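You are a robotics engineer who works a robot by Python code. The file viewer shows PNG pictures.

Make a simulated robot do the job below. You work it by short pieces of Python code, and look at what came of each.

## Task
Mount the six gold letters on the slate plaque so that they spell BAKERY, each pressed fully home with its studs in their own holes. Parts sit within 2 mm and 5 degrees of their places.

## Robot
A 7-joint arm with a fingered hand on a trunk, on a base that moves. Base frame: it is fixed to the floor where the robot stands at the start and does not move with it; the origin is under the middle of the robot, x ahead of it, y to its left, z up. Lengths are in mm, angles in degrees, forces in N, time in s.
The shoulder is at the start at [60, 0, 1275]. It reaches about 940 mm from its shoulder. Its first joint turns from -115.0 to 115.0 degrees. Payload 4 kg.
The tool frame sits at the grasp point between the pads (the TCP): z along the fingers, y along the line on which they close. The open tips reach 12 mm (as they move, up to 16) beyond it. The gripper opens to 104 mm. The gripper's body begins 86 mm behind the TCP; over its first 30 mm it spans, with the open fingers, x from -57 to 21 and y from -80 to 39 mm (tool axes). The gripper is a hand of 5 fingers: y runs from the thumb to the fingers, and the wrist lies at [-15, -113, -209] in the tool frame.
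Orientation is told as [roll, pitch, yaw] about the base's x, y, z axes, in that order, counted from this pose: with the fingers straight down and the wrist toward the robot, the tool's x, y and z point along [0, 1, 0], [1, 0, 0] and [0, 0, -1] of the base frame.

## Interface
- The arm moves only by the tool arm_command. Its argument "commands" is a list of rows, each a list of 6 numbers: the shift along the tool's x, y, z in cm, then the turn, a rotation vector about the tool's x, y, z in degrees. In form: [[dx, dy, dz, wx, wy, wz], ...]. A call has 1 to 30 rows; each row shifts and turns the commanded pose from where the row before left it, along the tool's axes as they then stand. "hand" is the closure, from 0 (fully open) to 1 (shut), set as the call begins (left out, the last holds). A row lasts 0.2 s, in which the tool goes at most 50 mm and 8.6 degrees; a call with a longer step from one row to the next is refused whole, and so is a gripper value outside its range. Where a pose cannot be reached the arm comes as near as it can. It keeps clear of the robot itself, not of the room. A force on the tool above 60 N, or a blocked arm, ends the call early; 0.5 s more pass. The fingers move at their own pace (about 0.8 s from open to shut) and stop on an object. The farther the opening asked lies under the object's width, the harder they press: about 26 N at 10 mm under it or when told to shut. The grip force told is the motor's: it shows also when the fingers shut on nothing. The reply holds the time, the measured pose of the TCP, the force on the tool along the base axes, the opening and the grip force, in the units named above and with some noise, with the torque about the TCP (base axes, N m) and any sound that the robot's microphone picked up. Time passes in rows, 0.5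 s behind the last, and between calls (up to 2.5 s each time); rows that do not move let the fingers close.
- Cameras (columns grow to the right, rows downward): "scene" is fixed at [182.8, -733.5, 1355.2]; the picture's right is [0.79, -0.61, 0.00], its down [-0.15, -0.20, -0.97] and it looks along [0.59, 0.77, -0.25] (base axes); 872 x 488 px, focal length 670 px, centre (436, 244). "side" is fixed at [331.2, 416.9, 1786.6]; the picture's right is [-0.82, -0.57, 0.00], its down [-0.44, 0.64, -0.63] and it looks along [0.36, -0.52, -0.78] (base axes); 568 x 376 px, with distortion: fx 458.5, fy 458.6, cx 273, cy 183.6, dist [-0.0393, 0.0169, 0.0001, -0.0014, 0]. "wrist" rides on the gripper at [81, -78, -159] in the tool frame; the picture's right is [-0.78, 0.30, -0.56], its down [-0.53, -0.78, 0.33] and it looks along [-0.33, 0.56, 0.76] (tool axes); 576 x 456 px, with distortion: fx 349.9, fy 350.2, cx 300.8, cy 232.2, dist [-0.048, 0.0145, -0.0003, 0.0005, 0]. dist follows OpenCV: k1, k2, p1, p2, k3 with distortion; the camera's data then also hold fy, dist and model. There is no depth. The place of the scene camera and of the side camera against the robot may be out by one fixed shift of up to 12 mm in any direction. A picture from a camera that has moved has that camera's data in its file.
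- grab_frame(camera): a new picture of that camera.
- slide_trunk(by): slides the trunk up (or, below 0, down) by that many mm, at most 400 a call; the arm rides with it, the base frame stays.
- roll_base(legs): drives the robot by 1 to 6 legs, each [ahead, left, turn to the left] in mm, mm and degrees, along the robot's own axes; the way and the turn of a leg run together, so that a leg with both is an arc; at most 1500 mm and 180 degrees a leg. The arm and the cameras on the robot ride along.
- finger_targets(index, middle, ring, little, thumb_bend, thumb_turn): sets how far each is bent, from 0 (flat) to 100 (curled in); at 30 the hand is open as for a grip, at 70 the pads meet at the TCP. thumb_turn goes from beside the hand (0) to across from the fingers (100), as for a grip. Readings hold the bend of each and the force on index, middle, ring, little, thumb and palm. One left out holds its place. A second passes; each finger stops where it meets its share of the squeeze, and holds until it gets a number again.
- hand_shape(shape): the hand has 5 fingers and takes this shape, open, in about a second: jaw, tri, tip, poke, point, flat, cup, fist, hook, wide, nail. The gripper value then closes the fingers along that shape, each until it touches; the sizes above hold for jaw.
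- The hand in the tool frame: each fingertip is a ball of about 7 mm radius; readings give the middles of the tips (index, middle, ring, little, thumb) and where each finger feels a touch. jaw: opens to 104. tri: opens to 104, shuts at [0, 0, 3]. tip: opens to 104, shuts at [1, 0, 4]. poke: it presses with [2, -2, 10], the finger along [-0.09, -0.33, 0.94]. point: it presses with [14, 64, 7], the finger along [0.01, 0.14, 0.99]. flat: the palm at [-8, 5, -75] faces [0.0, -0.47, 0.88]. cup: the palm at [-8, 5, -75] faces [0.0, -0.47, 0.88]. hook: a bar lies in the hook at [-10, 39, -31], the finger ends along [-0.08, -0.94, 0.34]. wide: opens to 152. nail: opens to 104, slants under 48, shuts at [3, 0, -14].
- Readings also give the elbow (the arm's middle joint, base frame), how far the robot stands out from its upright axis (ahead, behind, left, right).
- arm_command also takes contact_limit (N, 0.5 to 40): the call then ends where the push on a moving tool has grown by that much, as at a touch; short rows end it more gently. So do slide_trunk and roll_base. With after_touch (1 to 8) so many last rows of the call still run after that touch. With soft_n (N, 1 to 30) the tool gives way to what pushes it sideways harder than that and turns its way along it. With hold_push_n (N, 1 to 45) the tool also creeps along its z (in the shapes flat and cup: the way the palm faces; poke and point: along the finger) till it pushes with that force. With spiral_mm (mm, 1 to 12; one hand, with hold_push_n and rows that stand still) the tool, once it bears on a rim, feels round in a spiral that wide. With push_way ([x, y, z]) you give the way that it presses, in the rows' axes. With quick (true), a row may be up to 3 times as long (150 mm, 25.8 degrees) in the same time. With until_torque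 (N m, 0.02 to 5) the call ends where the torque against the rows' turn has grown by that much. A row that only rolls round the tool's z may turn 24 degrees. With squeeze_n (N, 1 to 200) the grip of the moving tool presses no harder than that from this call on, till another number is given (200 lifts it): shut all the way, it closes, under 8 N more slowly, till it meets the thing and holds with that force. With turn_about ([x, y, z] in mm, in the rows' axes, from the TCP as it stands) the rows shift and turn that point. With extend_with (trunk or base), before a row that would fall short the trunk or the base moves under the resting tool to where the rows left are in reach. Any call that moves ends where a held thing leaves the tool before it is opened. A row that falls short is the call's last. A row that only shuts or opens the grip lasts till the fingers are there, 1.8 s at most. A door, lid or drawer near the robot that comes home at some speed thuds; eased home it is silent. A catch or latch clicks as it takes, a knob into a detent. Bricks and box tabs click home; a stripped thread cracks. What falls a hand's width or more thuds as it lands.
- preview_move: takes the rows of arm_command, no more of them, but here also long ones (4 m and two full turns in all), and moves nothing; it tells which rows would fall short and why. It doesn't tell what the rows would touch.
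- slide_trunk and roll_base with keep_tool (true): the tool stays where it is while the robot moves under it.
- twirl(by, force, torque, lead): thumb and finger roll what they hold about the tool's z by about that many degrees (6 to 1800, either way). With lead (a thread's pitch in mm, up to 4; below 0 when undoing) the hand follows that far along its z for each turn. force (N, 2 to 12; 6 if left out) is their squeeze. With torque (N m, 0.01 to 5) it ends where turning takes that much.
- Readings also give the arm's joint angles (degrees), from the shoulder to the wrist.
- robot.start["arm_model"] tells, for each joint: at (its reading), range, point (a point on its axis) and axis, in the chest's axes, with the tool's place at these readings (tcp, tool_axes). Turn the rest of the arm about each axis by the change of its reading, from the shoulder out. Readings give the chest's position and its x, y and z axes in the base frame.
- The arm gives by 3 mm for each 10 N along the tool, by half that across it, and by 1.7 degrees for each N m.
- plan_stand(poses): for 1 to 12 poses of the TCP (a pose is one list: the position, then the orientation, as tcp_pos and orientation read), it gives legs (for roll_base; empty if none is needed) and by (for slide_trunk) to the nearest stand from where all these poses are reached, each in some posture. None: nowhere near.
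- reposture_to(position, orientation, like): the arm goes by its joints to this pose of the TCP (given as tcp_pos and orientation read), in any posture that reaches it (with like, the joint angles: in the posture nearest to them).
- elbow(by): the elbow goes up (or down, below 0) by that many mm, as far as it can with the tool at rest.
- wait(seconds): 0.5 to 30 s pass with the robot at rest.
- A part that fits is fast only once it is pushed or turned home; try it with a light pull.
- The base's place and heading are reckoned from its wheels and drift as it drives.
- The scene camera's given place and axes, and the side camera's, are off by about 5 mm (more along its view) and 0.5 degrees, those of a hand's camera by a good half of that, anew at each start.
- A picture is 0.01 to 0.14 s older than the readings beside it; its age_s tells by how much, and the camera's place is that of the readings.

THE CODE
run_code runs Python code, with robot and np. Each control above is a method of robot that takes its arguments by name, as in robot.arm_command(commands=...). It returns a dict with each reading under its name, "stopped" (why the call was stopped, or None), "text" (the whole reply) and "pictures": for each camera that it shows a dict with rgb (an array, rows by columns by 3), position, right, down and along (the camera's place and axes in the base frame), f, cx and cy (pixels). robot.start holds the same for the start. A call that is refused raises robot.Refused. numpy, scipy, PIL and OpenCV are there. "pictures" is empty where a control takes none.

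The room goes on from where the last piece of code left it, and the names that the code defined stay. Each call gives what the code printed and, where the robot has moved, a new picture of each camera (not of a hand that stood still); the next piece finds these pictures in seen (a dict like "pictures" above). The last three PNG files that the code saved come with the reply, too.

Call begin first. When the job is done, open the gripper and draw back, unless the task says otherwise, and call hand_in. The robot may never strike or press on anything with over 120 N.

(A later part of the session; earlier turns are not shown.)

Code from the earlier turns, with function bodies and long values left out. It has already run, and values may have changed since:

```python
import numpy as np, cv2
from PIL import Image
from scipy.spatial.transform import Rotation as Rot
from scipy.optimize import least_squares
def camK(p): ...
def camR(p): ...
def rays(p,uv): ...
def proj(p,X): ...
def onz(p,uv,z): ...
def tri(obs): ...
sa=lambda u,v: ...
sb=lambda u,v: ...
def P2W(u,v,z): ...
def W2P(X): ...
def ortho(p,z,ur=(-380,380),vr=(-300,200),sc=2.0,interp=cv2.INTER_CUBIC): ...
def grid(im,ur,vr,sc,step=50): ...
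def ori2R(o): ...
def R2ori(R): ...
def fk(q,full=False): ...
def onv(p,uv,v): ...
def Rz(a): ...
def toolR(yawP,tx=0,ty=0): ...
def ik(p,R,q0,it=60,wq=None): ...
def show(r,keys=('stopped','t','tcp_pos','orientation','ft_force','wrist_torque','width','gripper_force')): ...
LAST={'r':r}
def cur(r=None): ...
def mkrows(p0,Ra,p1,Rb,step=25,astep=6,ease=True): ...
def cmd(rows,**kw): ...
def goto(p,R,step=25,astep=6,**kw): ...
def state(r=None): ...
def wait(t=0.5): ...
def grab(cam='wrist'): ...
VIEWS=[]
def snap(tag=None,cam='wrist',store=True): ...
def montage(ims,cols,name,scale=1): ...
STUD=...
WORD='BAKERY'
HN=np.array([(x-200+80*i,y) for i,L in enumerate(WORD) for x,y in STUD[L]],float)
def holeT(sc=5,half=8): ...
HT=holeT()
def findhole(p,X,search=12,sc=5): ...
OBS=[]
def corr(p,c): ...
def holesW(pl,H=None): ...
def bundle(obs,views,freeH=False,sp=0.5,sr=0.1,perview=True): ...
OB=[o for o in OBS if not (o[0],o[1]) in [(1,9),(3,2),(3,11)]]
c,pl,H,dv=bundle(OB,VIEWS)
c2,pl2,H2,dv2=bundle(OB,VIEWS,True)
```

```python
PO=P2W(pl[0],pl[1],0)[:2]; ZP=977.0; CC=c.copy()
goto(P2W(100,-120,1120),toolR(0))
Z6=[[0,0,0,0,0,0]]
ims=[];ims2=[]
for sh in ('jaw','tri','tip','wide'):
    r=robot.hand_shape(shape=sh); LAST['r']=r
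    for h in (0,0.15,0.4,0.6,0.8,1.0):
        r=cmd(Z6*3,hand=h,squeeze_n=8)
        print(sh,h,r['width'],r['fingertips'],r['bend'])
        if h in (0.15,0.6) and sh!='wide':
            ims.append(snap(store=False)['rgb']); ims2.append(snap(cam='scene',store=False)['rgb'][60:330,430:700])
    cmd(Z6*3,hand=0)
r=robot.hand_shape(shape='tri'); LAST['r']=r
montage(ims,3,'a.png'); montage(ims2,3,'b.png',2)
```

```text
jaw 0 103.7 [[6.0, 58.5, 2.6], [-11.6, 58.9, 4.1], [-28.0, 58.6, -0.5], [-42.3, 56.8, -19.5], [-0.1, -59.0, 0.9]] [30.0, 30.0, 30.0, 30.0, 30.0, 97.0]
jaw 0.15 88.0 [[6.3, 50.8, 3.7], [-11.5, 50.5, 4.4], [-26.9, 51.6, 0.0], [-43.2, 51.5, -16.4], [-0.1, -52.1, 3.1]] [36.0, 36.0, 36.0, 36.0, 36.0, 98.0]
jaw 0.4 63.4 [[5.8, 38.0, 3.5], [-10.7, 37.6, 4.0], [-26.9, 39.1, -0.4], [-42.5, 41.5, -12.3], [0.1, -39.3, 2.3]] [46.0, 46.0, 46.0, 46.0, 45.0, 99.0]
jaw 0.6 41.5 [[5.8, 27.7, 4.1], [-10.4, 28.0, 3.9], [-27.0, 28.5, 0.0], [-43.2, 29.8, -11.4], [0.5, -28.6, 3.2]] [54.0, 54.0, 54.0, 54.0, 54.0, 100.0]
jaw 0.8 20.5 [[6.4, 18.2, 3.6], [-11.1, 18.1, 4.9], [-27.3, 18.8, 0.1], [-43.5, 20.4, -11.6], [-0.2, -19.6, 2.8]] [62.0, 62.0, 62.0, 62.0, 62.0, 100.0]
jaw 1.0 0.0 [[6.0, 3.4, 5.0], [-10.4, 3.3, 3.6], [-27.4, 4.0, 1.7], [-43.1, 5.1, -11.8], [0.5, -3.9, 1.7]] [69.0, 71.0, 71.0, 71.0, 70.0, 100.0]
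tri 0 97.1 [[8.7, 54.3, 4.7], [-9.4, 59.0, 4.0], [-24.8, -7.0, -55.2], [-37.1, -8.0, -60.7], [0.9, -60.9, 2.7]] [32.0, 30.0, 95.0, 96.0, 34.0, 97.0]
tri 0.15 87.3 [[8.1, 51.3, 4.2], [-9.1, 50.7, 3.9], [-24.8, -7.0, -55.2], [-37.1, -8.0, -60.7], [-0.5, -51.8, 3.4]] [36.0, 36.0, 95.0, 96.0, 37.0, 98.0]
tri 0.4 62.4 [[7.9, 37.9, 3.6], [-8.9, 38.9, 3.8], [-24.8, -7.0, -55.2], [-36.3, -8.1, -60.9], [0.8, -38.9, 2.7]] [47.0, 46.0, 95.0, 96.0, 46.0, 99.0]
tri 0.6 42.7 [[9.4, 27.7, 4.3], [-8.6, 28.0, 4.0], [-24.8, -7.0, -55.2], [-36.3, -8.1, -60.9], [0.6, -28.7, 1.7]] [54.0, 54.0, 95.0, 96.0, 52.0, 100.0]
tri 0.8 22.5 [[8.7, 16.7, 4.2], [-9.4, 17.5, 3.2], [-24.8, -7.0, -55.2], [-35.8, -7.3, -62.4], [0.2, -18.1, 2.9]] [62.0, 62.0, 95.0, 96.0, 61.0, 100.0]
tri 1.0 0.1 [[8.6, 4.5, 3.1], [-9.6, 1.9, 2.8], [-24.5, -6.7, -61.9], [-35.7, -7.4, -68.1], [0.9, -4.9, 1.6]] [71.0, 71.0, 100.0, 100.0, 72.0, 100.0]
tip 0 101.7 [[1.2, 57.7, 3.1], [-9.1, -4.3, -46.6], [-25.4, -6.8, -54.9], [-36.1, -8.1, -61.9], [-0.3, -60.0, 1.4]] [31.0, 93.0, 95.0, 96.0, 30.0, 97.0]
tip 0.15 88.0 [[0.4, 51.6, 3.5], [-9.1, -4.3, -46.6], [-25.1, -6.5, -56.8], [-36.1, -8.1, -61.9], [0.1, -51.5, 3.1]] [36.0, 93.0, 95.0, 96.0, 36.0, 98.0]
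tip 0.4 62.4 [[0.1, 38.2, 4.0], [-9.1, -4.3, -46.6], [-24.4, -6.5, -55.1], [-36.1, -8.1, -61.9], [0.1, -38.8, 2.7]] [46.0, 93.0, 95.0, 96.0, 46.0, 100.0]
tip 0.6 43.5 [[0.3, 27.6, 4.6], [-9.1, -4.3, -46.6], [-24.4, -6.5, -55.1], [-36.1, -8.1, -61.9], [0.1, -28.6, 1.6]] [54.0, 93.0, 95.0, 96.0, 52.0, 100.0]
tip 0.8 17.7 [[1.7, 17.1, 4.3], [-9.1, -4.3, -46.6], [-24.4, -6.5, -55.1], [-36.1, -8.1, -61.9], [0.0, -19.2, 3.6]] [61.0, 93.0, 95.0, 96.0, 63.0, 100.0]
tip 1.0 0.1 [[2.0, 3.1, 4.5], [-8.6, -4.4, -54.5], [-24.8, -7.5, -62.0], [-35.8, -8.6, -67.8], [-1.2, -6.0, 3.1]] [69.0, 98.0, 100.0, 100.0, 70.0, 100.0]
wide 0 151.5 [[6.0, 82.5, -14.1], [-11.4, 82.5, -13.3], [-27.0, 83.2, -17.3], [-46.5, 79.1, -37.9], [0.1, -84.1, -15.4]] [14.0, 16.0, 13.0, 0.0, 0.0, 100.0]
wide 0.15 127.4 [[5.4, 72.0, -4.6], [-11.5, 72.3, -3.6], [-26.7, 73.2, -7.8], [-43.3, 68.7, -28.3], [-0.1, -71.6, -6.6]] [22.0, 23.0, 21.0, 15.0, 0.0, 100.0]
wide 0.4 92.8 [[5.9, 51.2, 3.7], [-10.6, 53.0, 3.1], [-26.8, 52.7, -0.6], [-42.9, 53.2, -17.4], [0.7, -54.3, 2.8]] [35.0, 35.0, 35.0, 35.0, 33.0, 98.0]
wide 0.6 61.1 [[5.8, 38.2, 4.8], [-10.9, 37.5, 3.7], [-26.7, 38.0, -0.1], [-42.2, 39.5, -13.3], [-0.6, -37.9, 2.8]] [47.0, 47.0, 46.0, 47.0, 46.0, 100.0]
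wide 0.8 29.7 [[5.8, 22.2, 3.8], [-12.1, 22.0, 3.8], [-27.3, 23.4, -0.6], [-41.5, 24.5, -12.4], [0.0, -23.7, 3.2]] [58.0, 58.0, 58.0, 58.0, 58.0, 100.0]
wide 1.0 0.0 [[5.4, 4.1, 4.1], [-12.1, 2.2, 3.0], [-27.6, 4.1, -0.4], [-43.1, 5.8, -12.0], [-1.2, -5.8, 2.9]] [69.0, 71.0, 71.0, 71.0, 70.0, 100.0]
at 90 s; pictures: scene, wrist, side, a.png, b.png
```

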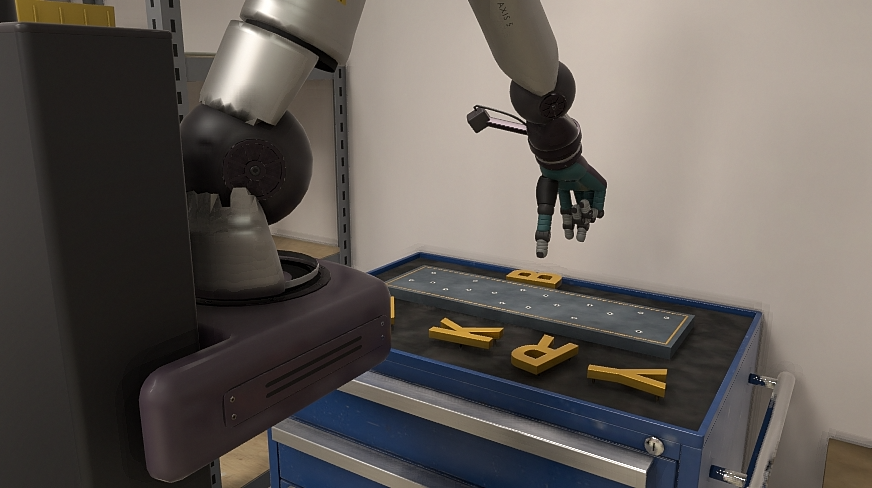

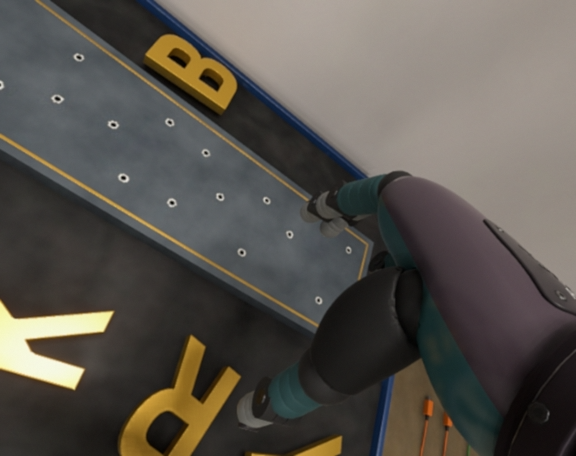

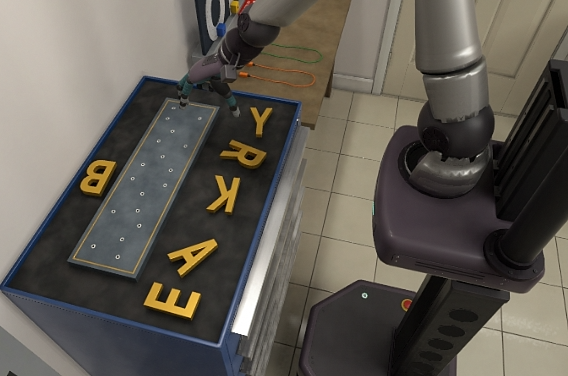

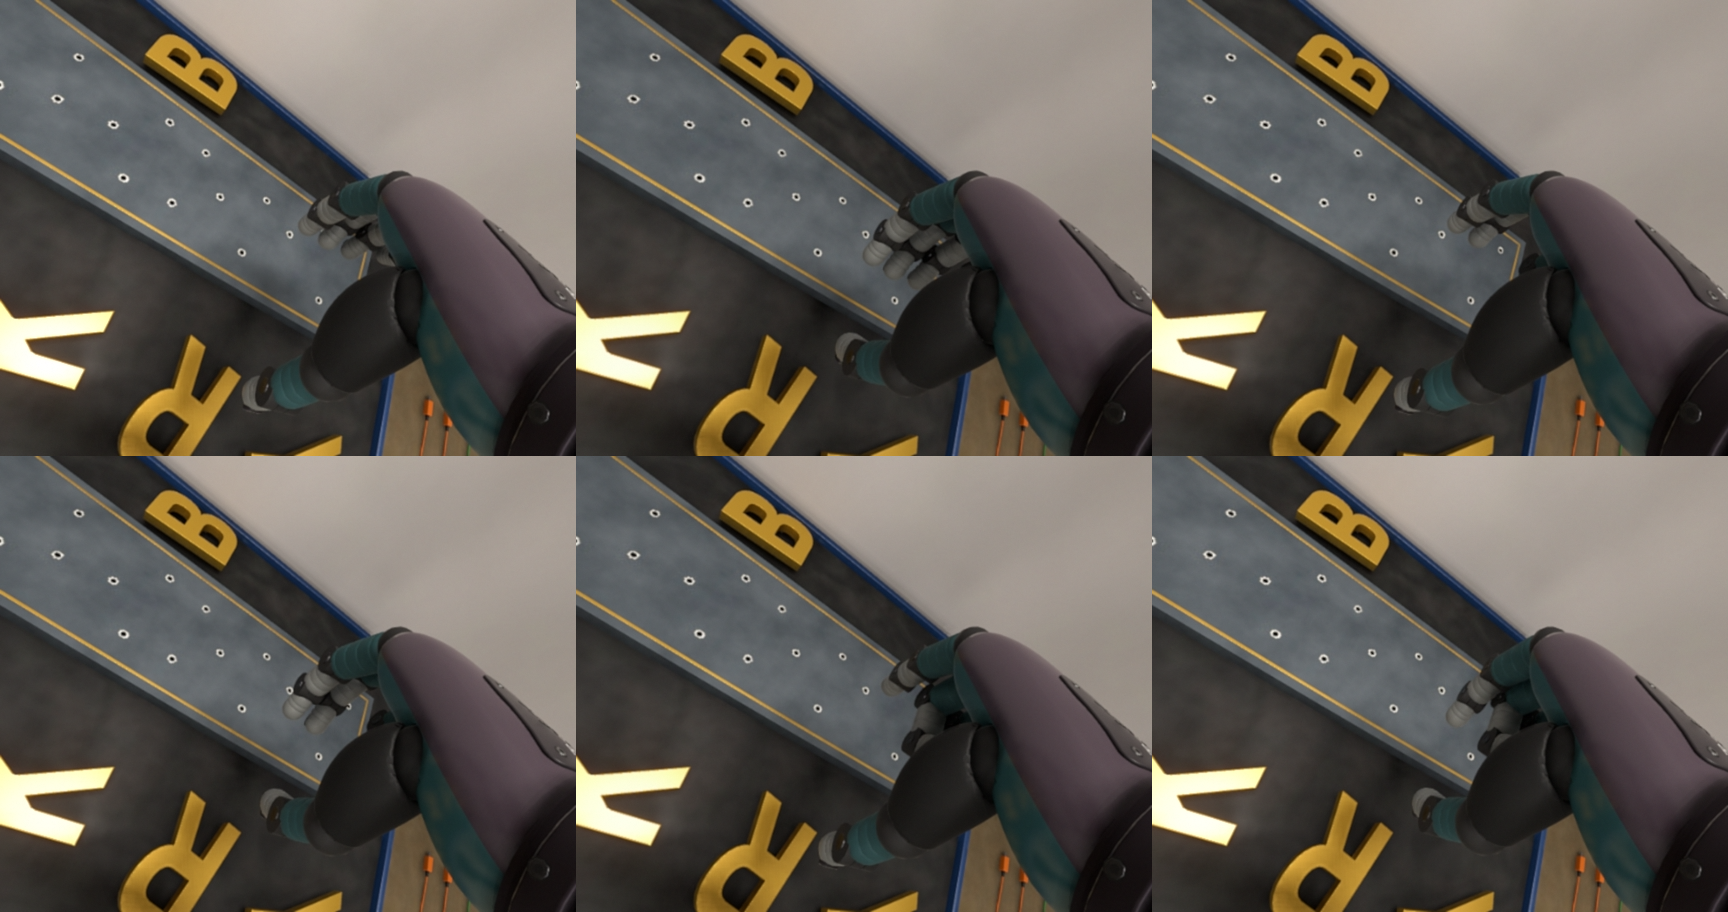

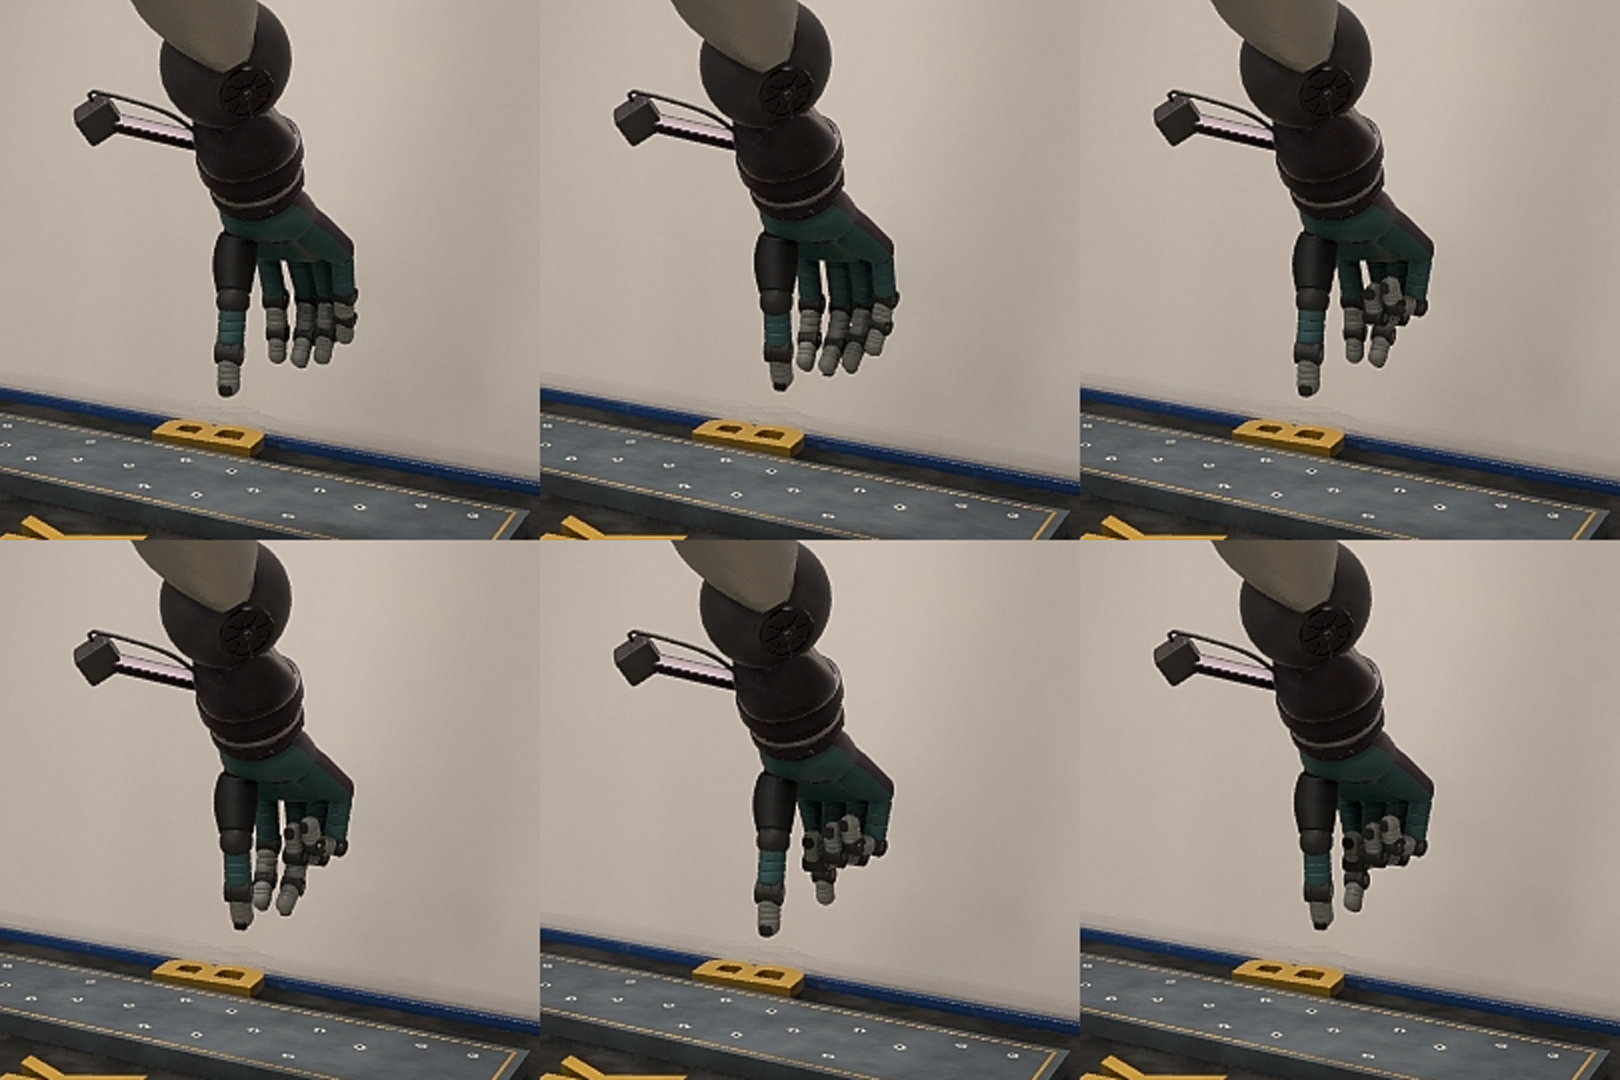

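```python
# camera in tool frame (nominal as reported), averaged
Ps=[];Rs=[]
for p in VIEWS:
    t,R=cur(p['r']); Ps.append(R.T@(p['position']-t)); Rs.append(camR(p)@R)
CAMP=np.mean(Ps,0); CAMR=Rot.from_matrix(np.array(Rs)).mean().as_matrix()
print(CAMP,np.std(Ps,0),CAMR)
def camat(t,R):
    q=dict(VIEWS[0]); q['position']=t+R@CAMP; q['right'],q['down'],q['along']=CAMR@R.T; return q
def lookpose(X,dist,yaw,pix=(170,220),dirW=(0,0,-1)):
    R=toolR(yaw); q=camat(np.zeros(3),R); v=rays(q,[pix])[0]; d=np.array(dirW,float); d/=np.linalg.norm(d)
    ax=np.cross(v,d); a=np.arctan2(np.linalg.norm(ax),v@d); R2=Rot.from_rotvec(ax/np.linalg.norm(ax)*a).as_matrix()@R
    return np.array(X)-d*dist-R2@CAMP,R2
def preview(p,R):
    p0,Ra=cur(); rows=[list(Ra.T@(p-p0)/10)+list(Rot.from_matrix(Ra.T@R).as_rotvec(degrees=True))]
    return robot.preview_move(commands=[[float(x) for x in rows[0]]])['text']
r=robot.hand_shape(shape='tip'); LAST['r']=r
cmd(Z6*3,hand=0.8)
LP={'Y':(228,-183),'R':(110,-180),'K':(-15,-175),'A':(-180,-162),'E':(-278,-160),'B':(-38,123)}
for L,(u,v) in LP.items():
    t,R=lookpose(P2W(u,v,979),245,0)
    print(L,W2P(t),t[2],R2ori(R),'wrist',W2P(t+R@[-15,-113,-209]),(t+R@[-15,-113,-209])[2],preview(t,R))
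```

```text
[  81.13  -78.97 -158.37] [0.73 1.02 0.68] [[-0.78  0.3  -0.56]
 [-0.53 -0.78  0.33]
 [-0.33  0.56  0.76]]
Y [ 305.23 -182.43] 1045.294528216603 [ 1.4  26.18 20.53] wrist [ 325.38 -191.69] 1282.3243656142254 every row is in reach
fingertips at the last pose, as now bent (base frame): [[888.0, -324.0, 1035.0], [896.0, -333.0, 1090.0], [902.0, -348.0, 1098.0], [907.0, -358.0, 1105.0], [859.0, -336.0, 1052.0]]
R [ 187.23 -179.43] 1045.294528216603 [ 1.4  26.18 20.53] wrist [ 207.38 -188.69] 1282.3243656142254 every row is in reach
fingertips at the last pose, as now bent (base frame): [[849.0, -213.0, 1036.0], [857.0, -222.0, 1090.0], [863.0, -237.0, 1099.0], [869.0, -247.0, 1105.0], [821.0, -225.0, 1052.0]]
K [  62.23 -174.43] 1045.294528216603 [ 1.4  26.18 20.53] wrist [  82.38 -183.69] 1282.3243656142254 every row is in reach
fingertips at the last pose, as now bent (base frame): [[810.0, -94.0, 1036.0], [818.0, -103.0, 1091.0], [824.0, -118.0, 1099.0], [830.0, -128.0, 1105.0], [781.0, -106.0, 1052.0]]
A [-102.77 -161.43] 1045.294528216603 [ 1.4  26.18 20.53] wrist [ -82.62 -170.69] 1282.3243656142254 every row is in reach
fingertips at the last pose, as now bent (base frame): [[764.0, 65.0, 1037.0], [772.0, 56.0, 1091.0], [778.0, 41.0, 1100.0], [784.0, 31.0, 1106.0], [735.0, 53.0, 1053.0]]
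E [-200.77 -159.43] 1045.294528216603 [ 1.4  26.18 20.53] wrist [-180.62 -168.69] 1282.3243656142254 every row is in reach
fingertips at the last pose, as now bent (base frame): [[732.0, 158.0, 1037.0], [740.0, 149.0, 1092.0], [745.0, 133.0, 1100.0], [751.0, 124.0, 1107.0], [703.0, 146.0, 1054.0]]
B [ 39.23 123.57] 1045.294528216603 [ 1.4  26.18 20.53] wrist [ 59.38 114.31] 1282.3243656142254 every row is in reach
fingertips at the last pose, as now bent (base frame): [[1081.0, 32.0, 1037.0], [1089.0, 23.0, 1091.0], [1095.0, 8.0, 1099.0], [1100.0, -2.0, 1106.0], [1052.0, 20.0, 1053.0]]
at 95 s; pictures: scene, wrist, side
```

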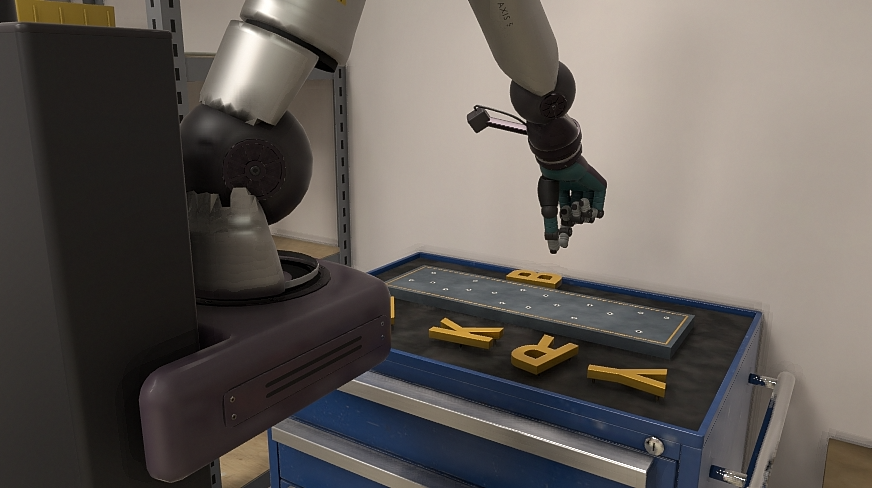

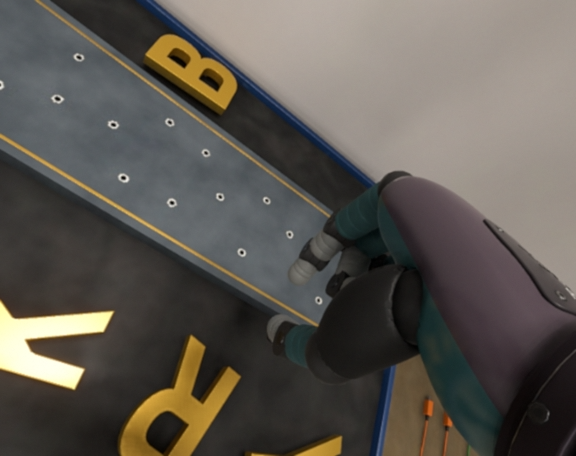

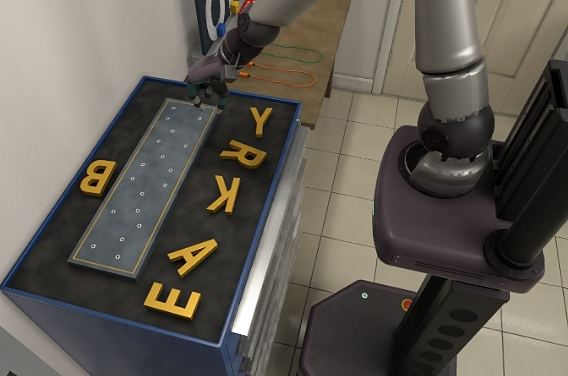

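```python
TOP={}
for L,(u,v) in LP.items():
    if L=='B':
        goto(P2W(-60,-40,1090),cur()[1])
        t,R=lookpose(P2W(u,v,979),250,0,dirW=P2W(0,0.2,0)-P2W(0,0,1))
    else: t,R=lookpose(P2W(u,v,979),245,0)
    goto(t,R); wait(); TOP[L]=snap('top'+L); state()
for k in range(5):
    r=wait(); p=snap(store=False); print(r['tcp_pos'],r['orientation'],r['joint angles'],p['position'],p['along'],r['chest position'])
montage([TOP[L]['rgb'] for L in WORD],3,'a.png')
```

```text
t 99.5 uvz [ 305.57 -181.51 1047.4 ] ori [1.9, 26.0, 21.1] F [-0.8, 0.1, -0.7] T [-0.01, 0.04, 0.03] w 22.1 gf 0.1 q [37.3, 46.0, -3.0, 85.8, 15.5, 41.7, -50.2]
t 101.9 uvz [ 185.78 -178.67 1044.4 ] ori [1.3, 26.6, 20.8] F [0.4, 0.8, -0.2] T [0.03, -0.01, 0.01] w 22.1 gf 0.1 q [24.4, 39.1, -3.4, 100.1, 14.8, 32.9, -38.7]
t 104.8 uvz [  62.49 -175.51 1044.9 ] ori [1.3, 26.0, 20.4] F [0.7, 0.3, -0.6] T [0.03, 0.0, 0.0] w 22.1 gf 0.2 q [7.1, 34.9, -5.3, 108.3, 13.9, 26.9, -22.6]
t 107.7 uvz [-103.33 -159.36 1044.3 ] ori [1.3, 26.0, 20.4] F [0.0, -0.2, -0.5] T [0.01, -0.03, 0.01] w 22.1 gf 0.1 q [-19.7, 36.9, -10.7, 105.0, 11.3, 27.9, 2.7]
t 109.9 uvz [-199.11 -158.75 1043.9 ] ori [1.6, 26.4, 20.6] F [0.7, 0.0, 0.8] T [0.01, 0.0, -0.02] w 22.1 gf 0.0 q [-34.0, 40.5, -14.3, 98.9, 12.0, 31.6, 14.6]
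t 115.4 uvz [  40.04  108.4  1049.  ] ori [1.3, 14.8, 20.5] F [0.3, -0.1, 0.1] T [0.02, -0.01, 0.01] w 22.1 gf 0.1 q [1.9, 66.3, -8.5, 46.8, 14.5, 45.6, -11.9]
[1055.7, 19.0, 1049.0] [1.2, 14.9, 20.6] [1.9, 66.3, -8.5, 46.9, 14.5, 45.6, -11.9] [ 997.    78.9 1222.8] [ 0.43 -0.18 -0.89] [334.7, -204.2, 1275.7]
[1055.7, 19.0, 1049.0] [1.2, 14.9, 20.6] [1.9, 66.3, -8.5, 46.9, 14.5, 45.6, -11.9] [ 997.    78.9 1222.8] [ 0.43 -0.18 -0.89] [334.4, -204.0, 1276.4]
[1055.7, 19.0, 1049.0] [1.2, 14.9, 20.6] [1.9, 66.3, -8.5, 46.9, 14.5, 45.6, -11.9] [ 997.    78.9 1222.7] [ 0.43 -0.18 -0.89] [334.3, -204.0, 1276.4]
[1055.7, 19.1, 1049.0] [1.2, 14.9, 20.6] [1.9, 66.3, -8.5, 46.9, 14.5, 45.6, -11.9] [ 997.    78.9 1222.8] [ 0.43 -0.18 -0.89] [334.3, -204.0, 1276.4]
[1055.7, 19.1, 1049.0] [1.2, 14.9, 20.6] [1.9, 66.3, -8.5, 46.9, 14.5, 45.6, -11.9] [ 997.    78.9 1222.7] [ 0.43 -0.18 -0.89] [334.3, -204.0, 1276.4]
at 118 s; pictures: scene, wrist, side, a.png
```

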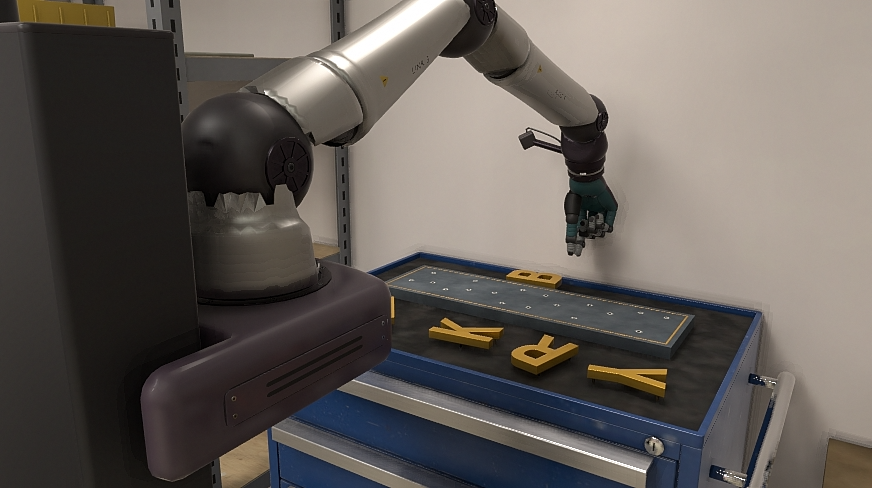

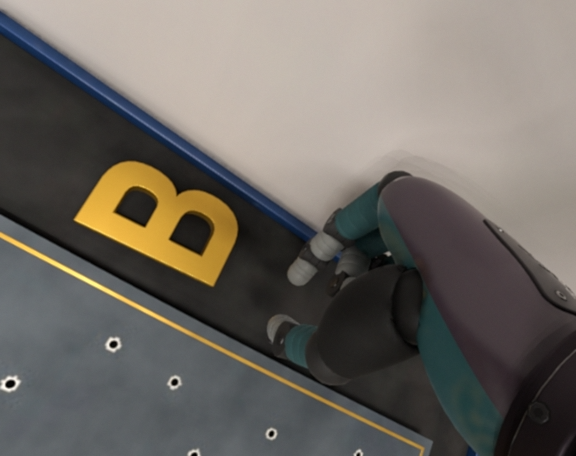

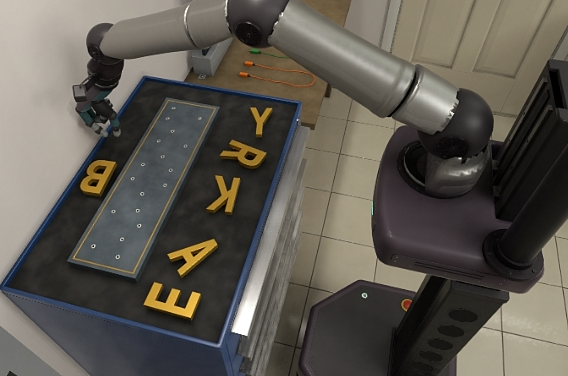

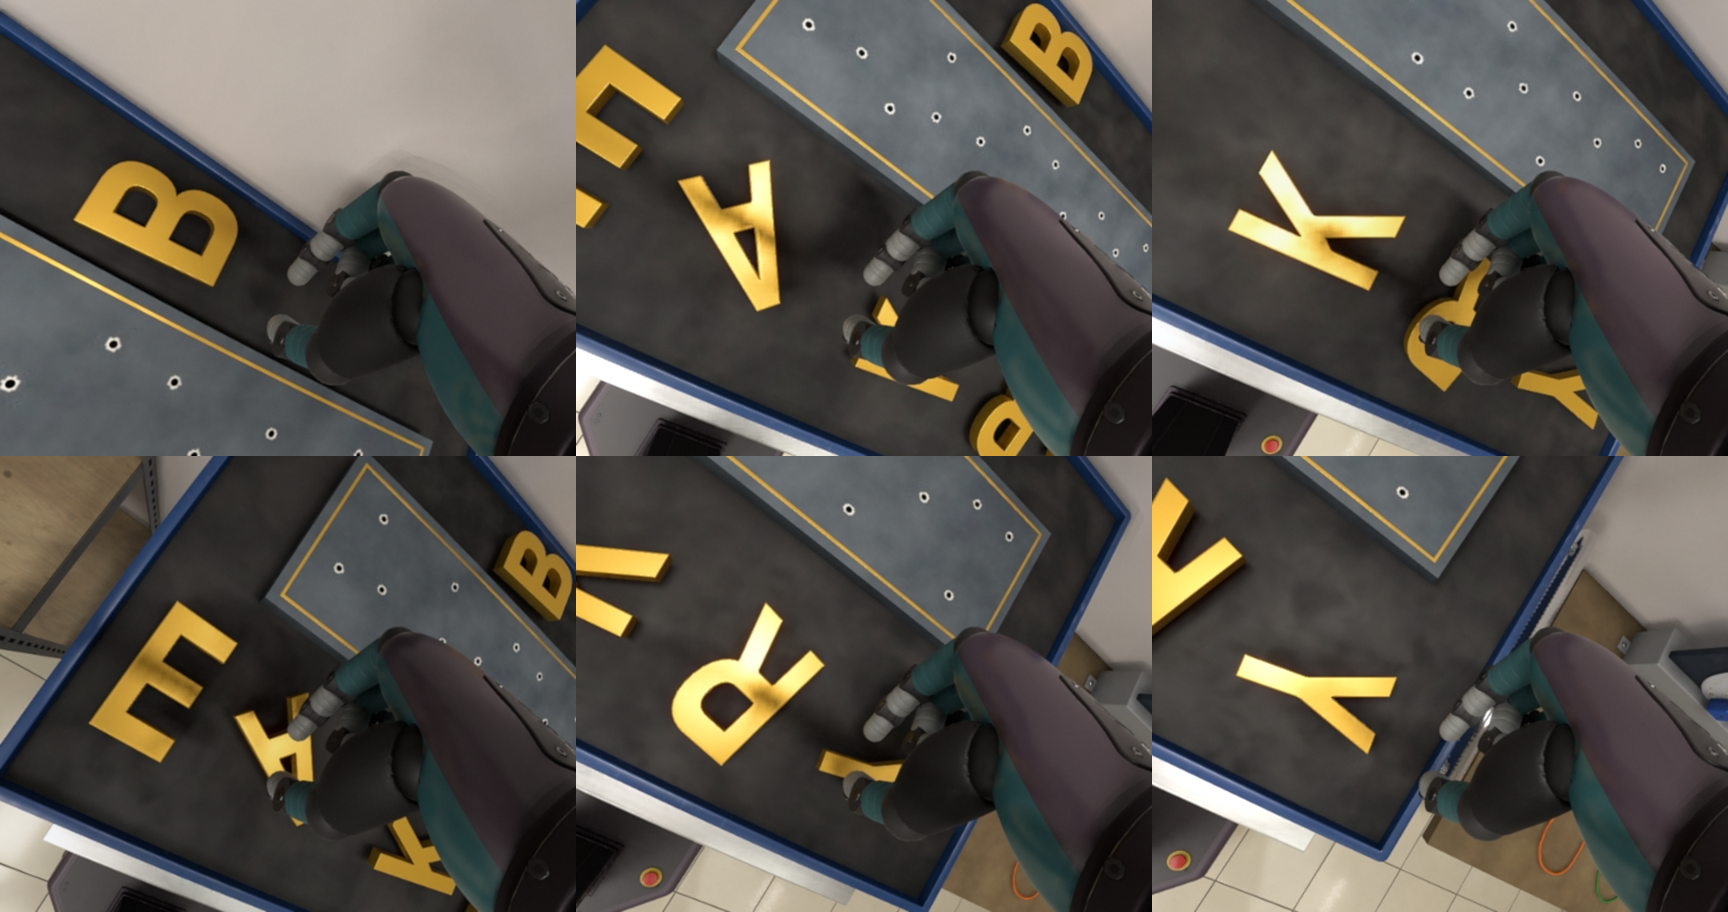

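```python
OBS=[]
for i,p in enumerate(VIEWS):
    q=corr(p,CC)
    for j,h in enumerate(HN):
        f=findhole(q,P2W(h[0],h[1],ZP),4)
        if f is not None and f[1]>0.88: OBS.append((i,j,f[0]))
print(len(OBS))
ZP=977.0
def holesW(pl,H=None):
    H=HN if H is None else H
    L=np.c_[H,np.zeros(len(H))]@Rot.from_rotvec(pl[3:6],degrees=True).as_matrix().T+pl[:3]
    return np.array([P2W(a,b,ZP+c) for a,b,c in L])
c,pl,H,dv=bundle(OBS,VIEWS); print(dv.std(0))
V2=[camat(*cur(p['r'])) for p in VIEWS]
c2,pl2,H2,dv2=bundle(OBS,V2); print(dv2.std(0))
for p in VIEWS:
    t,R=cur(p['r']); print(p['tag'],R.T@(p['position']-t),Rot.from_matrix(CAMR.T@camR(p)@R).as_rotvec(degrees=True))
ims=[]
for L in WORD:
    u,v=LP[L]; ims.append(grid(ortho(corr(TOP[L],c),979,(u-65,u+65),(v-65,v+65),4.5),(u-65,u+65),(v-65,v+65),4.5,20))
montage(ims,3,'a.png')
```

```text
133
rms px 0.04906654044306673 cam [-0.1  -0.4  -2.64  0.26  0.13 -0.16] +- [0.58 0.46 0.69 0.07 0.07 0.06] 
plaque [ 0.14 -0.25  1.8   0.08  0.01  0.06] +- [0.44 0.43 0.85 0.08 0.06 0.06]
[0.37 0.33 0.48 0.05 0.05 0.04]
rms px 0.04725189714241163 cam [ 1.47 -1.26 -2.89  0.19  0.1  -0.23] +- [0.57 0.45 0.69 0.07 0.07 0.06] 
plaque [ 0.73  0.36  3.05 -0.01 -0.04  0.07] +- [0.42 0.43 0.85 0.08 0.06 0.06]
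[0.32 0.25 0.49 0.04 0.04 0.05]
v0 [  81.95  -80.7  -157.46] [-0.09 -0.    0.09]
cal0 [  80.1   -79.62 -156.98] [-0.15 -0.06  0.  ]
cal1 [  81.44  -78.73 -158.46] [ 0.09 -0.06  0.04]
cal2 [  81.43  -79.27 -158.86] [ 0.14 -0.06 -0.02]
cal3 [  81.86  -80.19 -158.14] [ 0.04 -0.09 -0.01]
cal4 [  82.13  -78.19 -159.05] [-0.09  0.1   0.07]
cal5 [  80.03  -76.83 -158.52] [-0.03  0.01  0.01]
cal6 [  81.09  -78.85 -158.76] [-0.01  0.12 -0.17]
cal7 [  80.45  -78.52 -158.22] [ 0.11  0.02 -0.01]
cal8 [  80.77  -78.83 -159.3 ] [-0.03  0.04 -0.  ]
topY [  80.95  -78.35 -158.12] [-0.07  0.08 -0.15]
topR [  79.93  -78.75 -157.64] [-0.01 -0.07  0.08]
topK [  81.24  -78.3  -158.39] [-0.05  0.03  0.07]
topA [  79.07  -77.75 -158.15] [-0.05  0.09  0.06]
topE [  81.77  -78.13 -157.83] [-0.04 -0.08 -0.03]
topB [  80.16  -77.28 -157.46] [-0.19  0.12  0.13]
at 118 s; pictures: a.png
```

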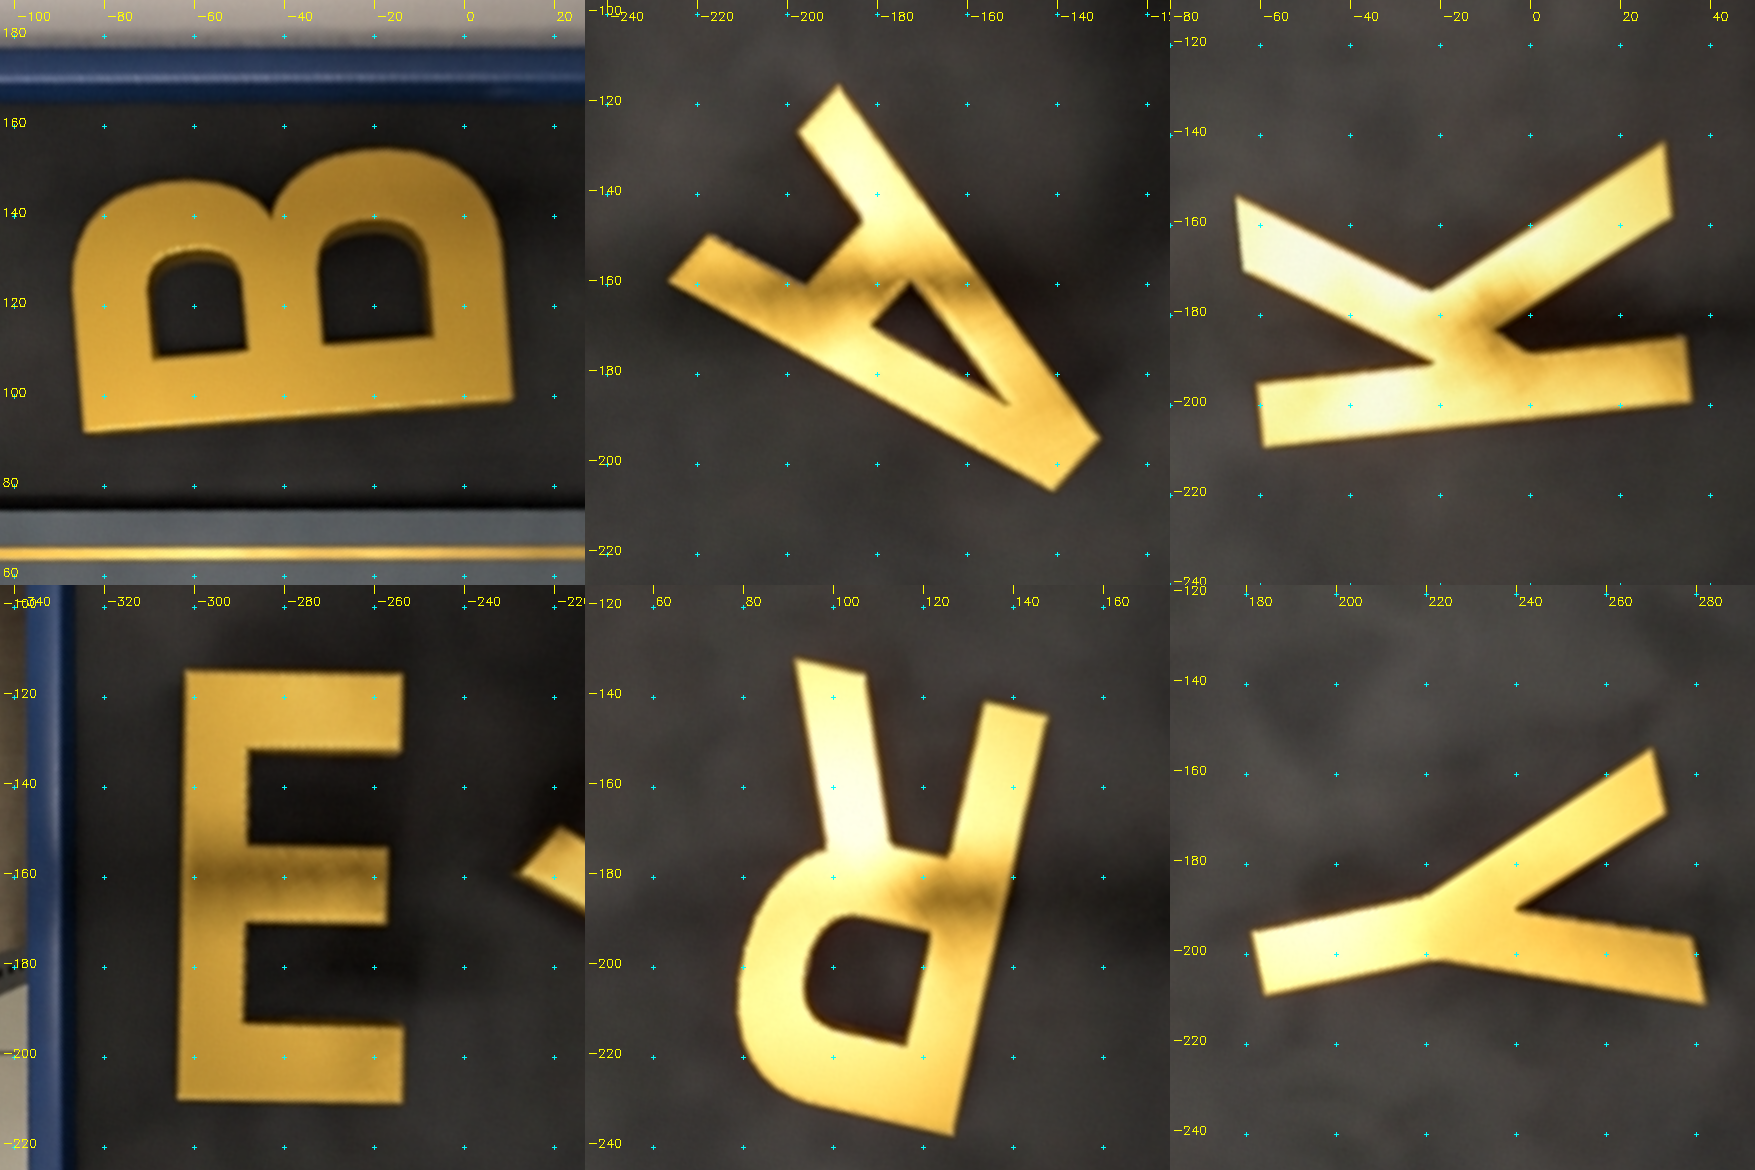

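```python
CC=c.copy(); PO=P2W(pl[0],pl[1],0)[:2]; ZP=979.0
ang=np.radians(20.2+pl[5]); PV=np.array([np.cos(ang),np.sin(ang)]); PU=np.array([np.sin(ang),-np.cos(ang)]); HEAD=np.degrees(ang)
ZL=981.0
from scipy.ndimage import map_coordinates, gaussian_filter1d
def resamp(P,ds):
    P=np.vstack([P,P[:1]]); d=np.r_[0,np.cumsum(np.linalg.norm(np.diff(P,axis=0),axis=1))]
    t=np.linspace(0,d[-1],int(d[-1]/ds),endpoint=False); return np.c_[np.interp(t,d,P[:,0]),np.interp(t,d,P[:,1])]
def outline(p,u,v,z,sc=6):
    ur=(u-65,u+65); vr=(v-65,v+65); o=ortho(p,z,ur,vr,sc).astype(np.float32)
    g=o[...,0]
    m=((g>125)&(o[...,0]-o[...,2]>20)|(g>230)).astype(np.uint8)
    n,lab,st,ce=cv2.connectedComponentsWithStats(m); k=1+np.argmax(st[1:,4]); m=(lab==k).astype(np.uint8)
    cs,_=cv2.findContours(m,cv2.RETR_CCOMP,cv2.CHAIN_APPROX_NONE); out=[]
    for cc in cs:
        if cv2.contourArea(cc)<60*sc*sc: continue
        P=resamp(cc[:,0].astype(float),0.5*sc); Q=gaussian_filter1d(P,1.5,axis=0,mode='wrap')
        T=np.roll(Q,-1,0)-np.roll(Q,1,0); T/=np.linalg.norm(T,axis=1)[:,None]; N=np.c_[-T[:,1],T[:,0]]
        ss=np.arange(-2.2*sc,2.2*sc+.1,0.5); S=P[:,None]+N[:,None]*ss[None,:,None]
        I=map_coordinates(g,[S[...,1],S[...,0]],order=1)
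        if I[:,0].mean()<I[:,-1].mean(): N=-N; I=I[:,::-1]
        D=-gaussian_filter1d(I,2,axis=1,order=1); D=np.clip(D-0.4*D.max(1,keepdims=True),0,None)
        off=(D*ss).sum(1)/(D.sum(1)+1e-9); P=P+N*off[:,None]
        out.append(np.c_[ur[0]+P[:,0]/sc,vr[1]-P[:,1]/sc])
    return sorted(out,key=lambda a:-len(a))
A0={'B':94.5,'A':-131.5,'K':96,'E':-1,'R':167.5,'Y':-78}
def R2(a): a=np.radians(a); return np.array([[np.cos(a),-np.sin(a)],[np.sin(a),np.cos(a)]])
OUT={};POSE={}
for L in WORD:
    cs=outline(corr(TOP[L],CC),*LP[L],ZL); a=A0[L]
    for it in range(4):
        P=cs[0]@R2(a); T=np.roll(P,-4,0)-np.roll(P,4,0); th=np.degrees(np.arctan2(T[:,1],T[:,0]))
        lo,hi=P.min(0),P.max(0)
        # fit long straight edges: horizontal top/bottom, vertical stem
        A_=[];b_=[]
        for kk,(sel,axis) in enumerate([((P[:,1]>hi[1]-1.5)&(abs((th+90)%180-90)<4),1),((P[:,1]<lo[1]+1.5)&(abs((th+90)%180-90)<4),1),((abs(th%180-90)<4)&((P[:,0]<lo[0]+2) if L in 'BKER' else (P[:,0]>1e9)),0)]):
            for pt in P[sel]:
                row=[0,0,0,pt[0] if axis==1 else -pt[1]]; row[kk]=1; A_.append(row); b_.append(pt[axis])
        x=np.linalg.lstsq(np.array(A_),np.array(b_),rcond=None)[0]; a+=np.degrees(x[3])
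    P=cs[0]@R2(a); lo,hi=P.min(0),P.max(0); ce=(lo+hi)/2
    OUT[L]=[q@R2(a)-ce for q in cs]; POSE[L]=np.r_[R2(a)@ce,a]
    print(L,POSE[L],hi-lo,len(cs))
def drawletters():
    sc=5.5; ims=[]
    for L in WORD:
        im=np.full((int(110*sc),int(100*sc),3),255,np.uint8); f=lambda P:np.round((np.array(P)*[1,-1]+[50,55])*sc*16).astype(np.int32)
        for k in range(-50,51,10):
            cv2.polylines(im,[f([(k,-55),(k,55)]),f([(-50,k),(50,k)])],False,(220,220,220) if k else (150,150,255),1,cv2.LINE_AA,4)
        cv2.polylines(im,[f(q) for q in OUT[L]],True,(0,0,0),1,cv2.LINE_AA,4)
        for q in STUD[L]: cv2.circle(im,tuple(int(x) for x in f(q)),int(2*sc*16),(255,0,0),1,cv2.LINE_AA,4)
        ims.append(im)
    montage(ims,3,'a.png')
drawletters()
```

```text
B [-39.   124.21  94.3 ] [57.58 95.16] 3
A [-172.12 -168.33 -131.07] [57.09 94.51] 2
K [ -15.25 -175.52   96.14] [57.13 95.37] 1
E [-278.14 -161.5    -1.13] [49.62 94.7 ] 1
R [ 108.94 -184.14  167.11] [56.87 94.93] 2
Y [ 228.93 -192.34  -78.13] [56.86 94.85] 1
at 118 s; pictures: a.png
```

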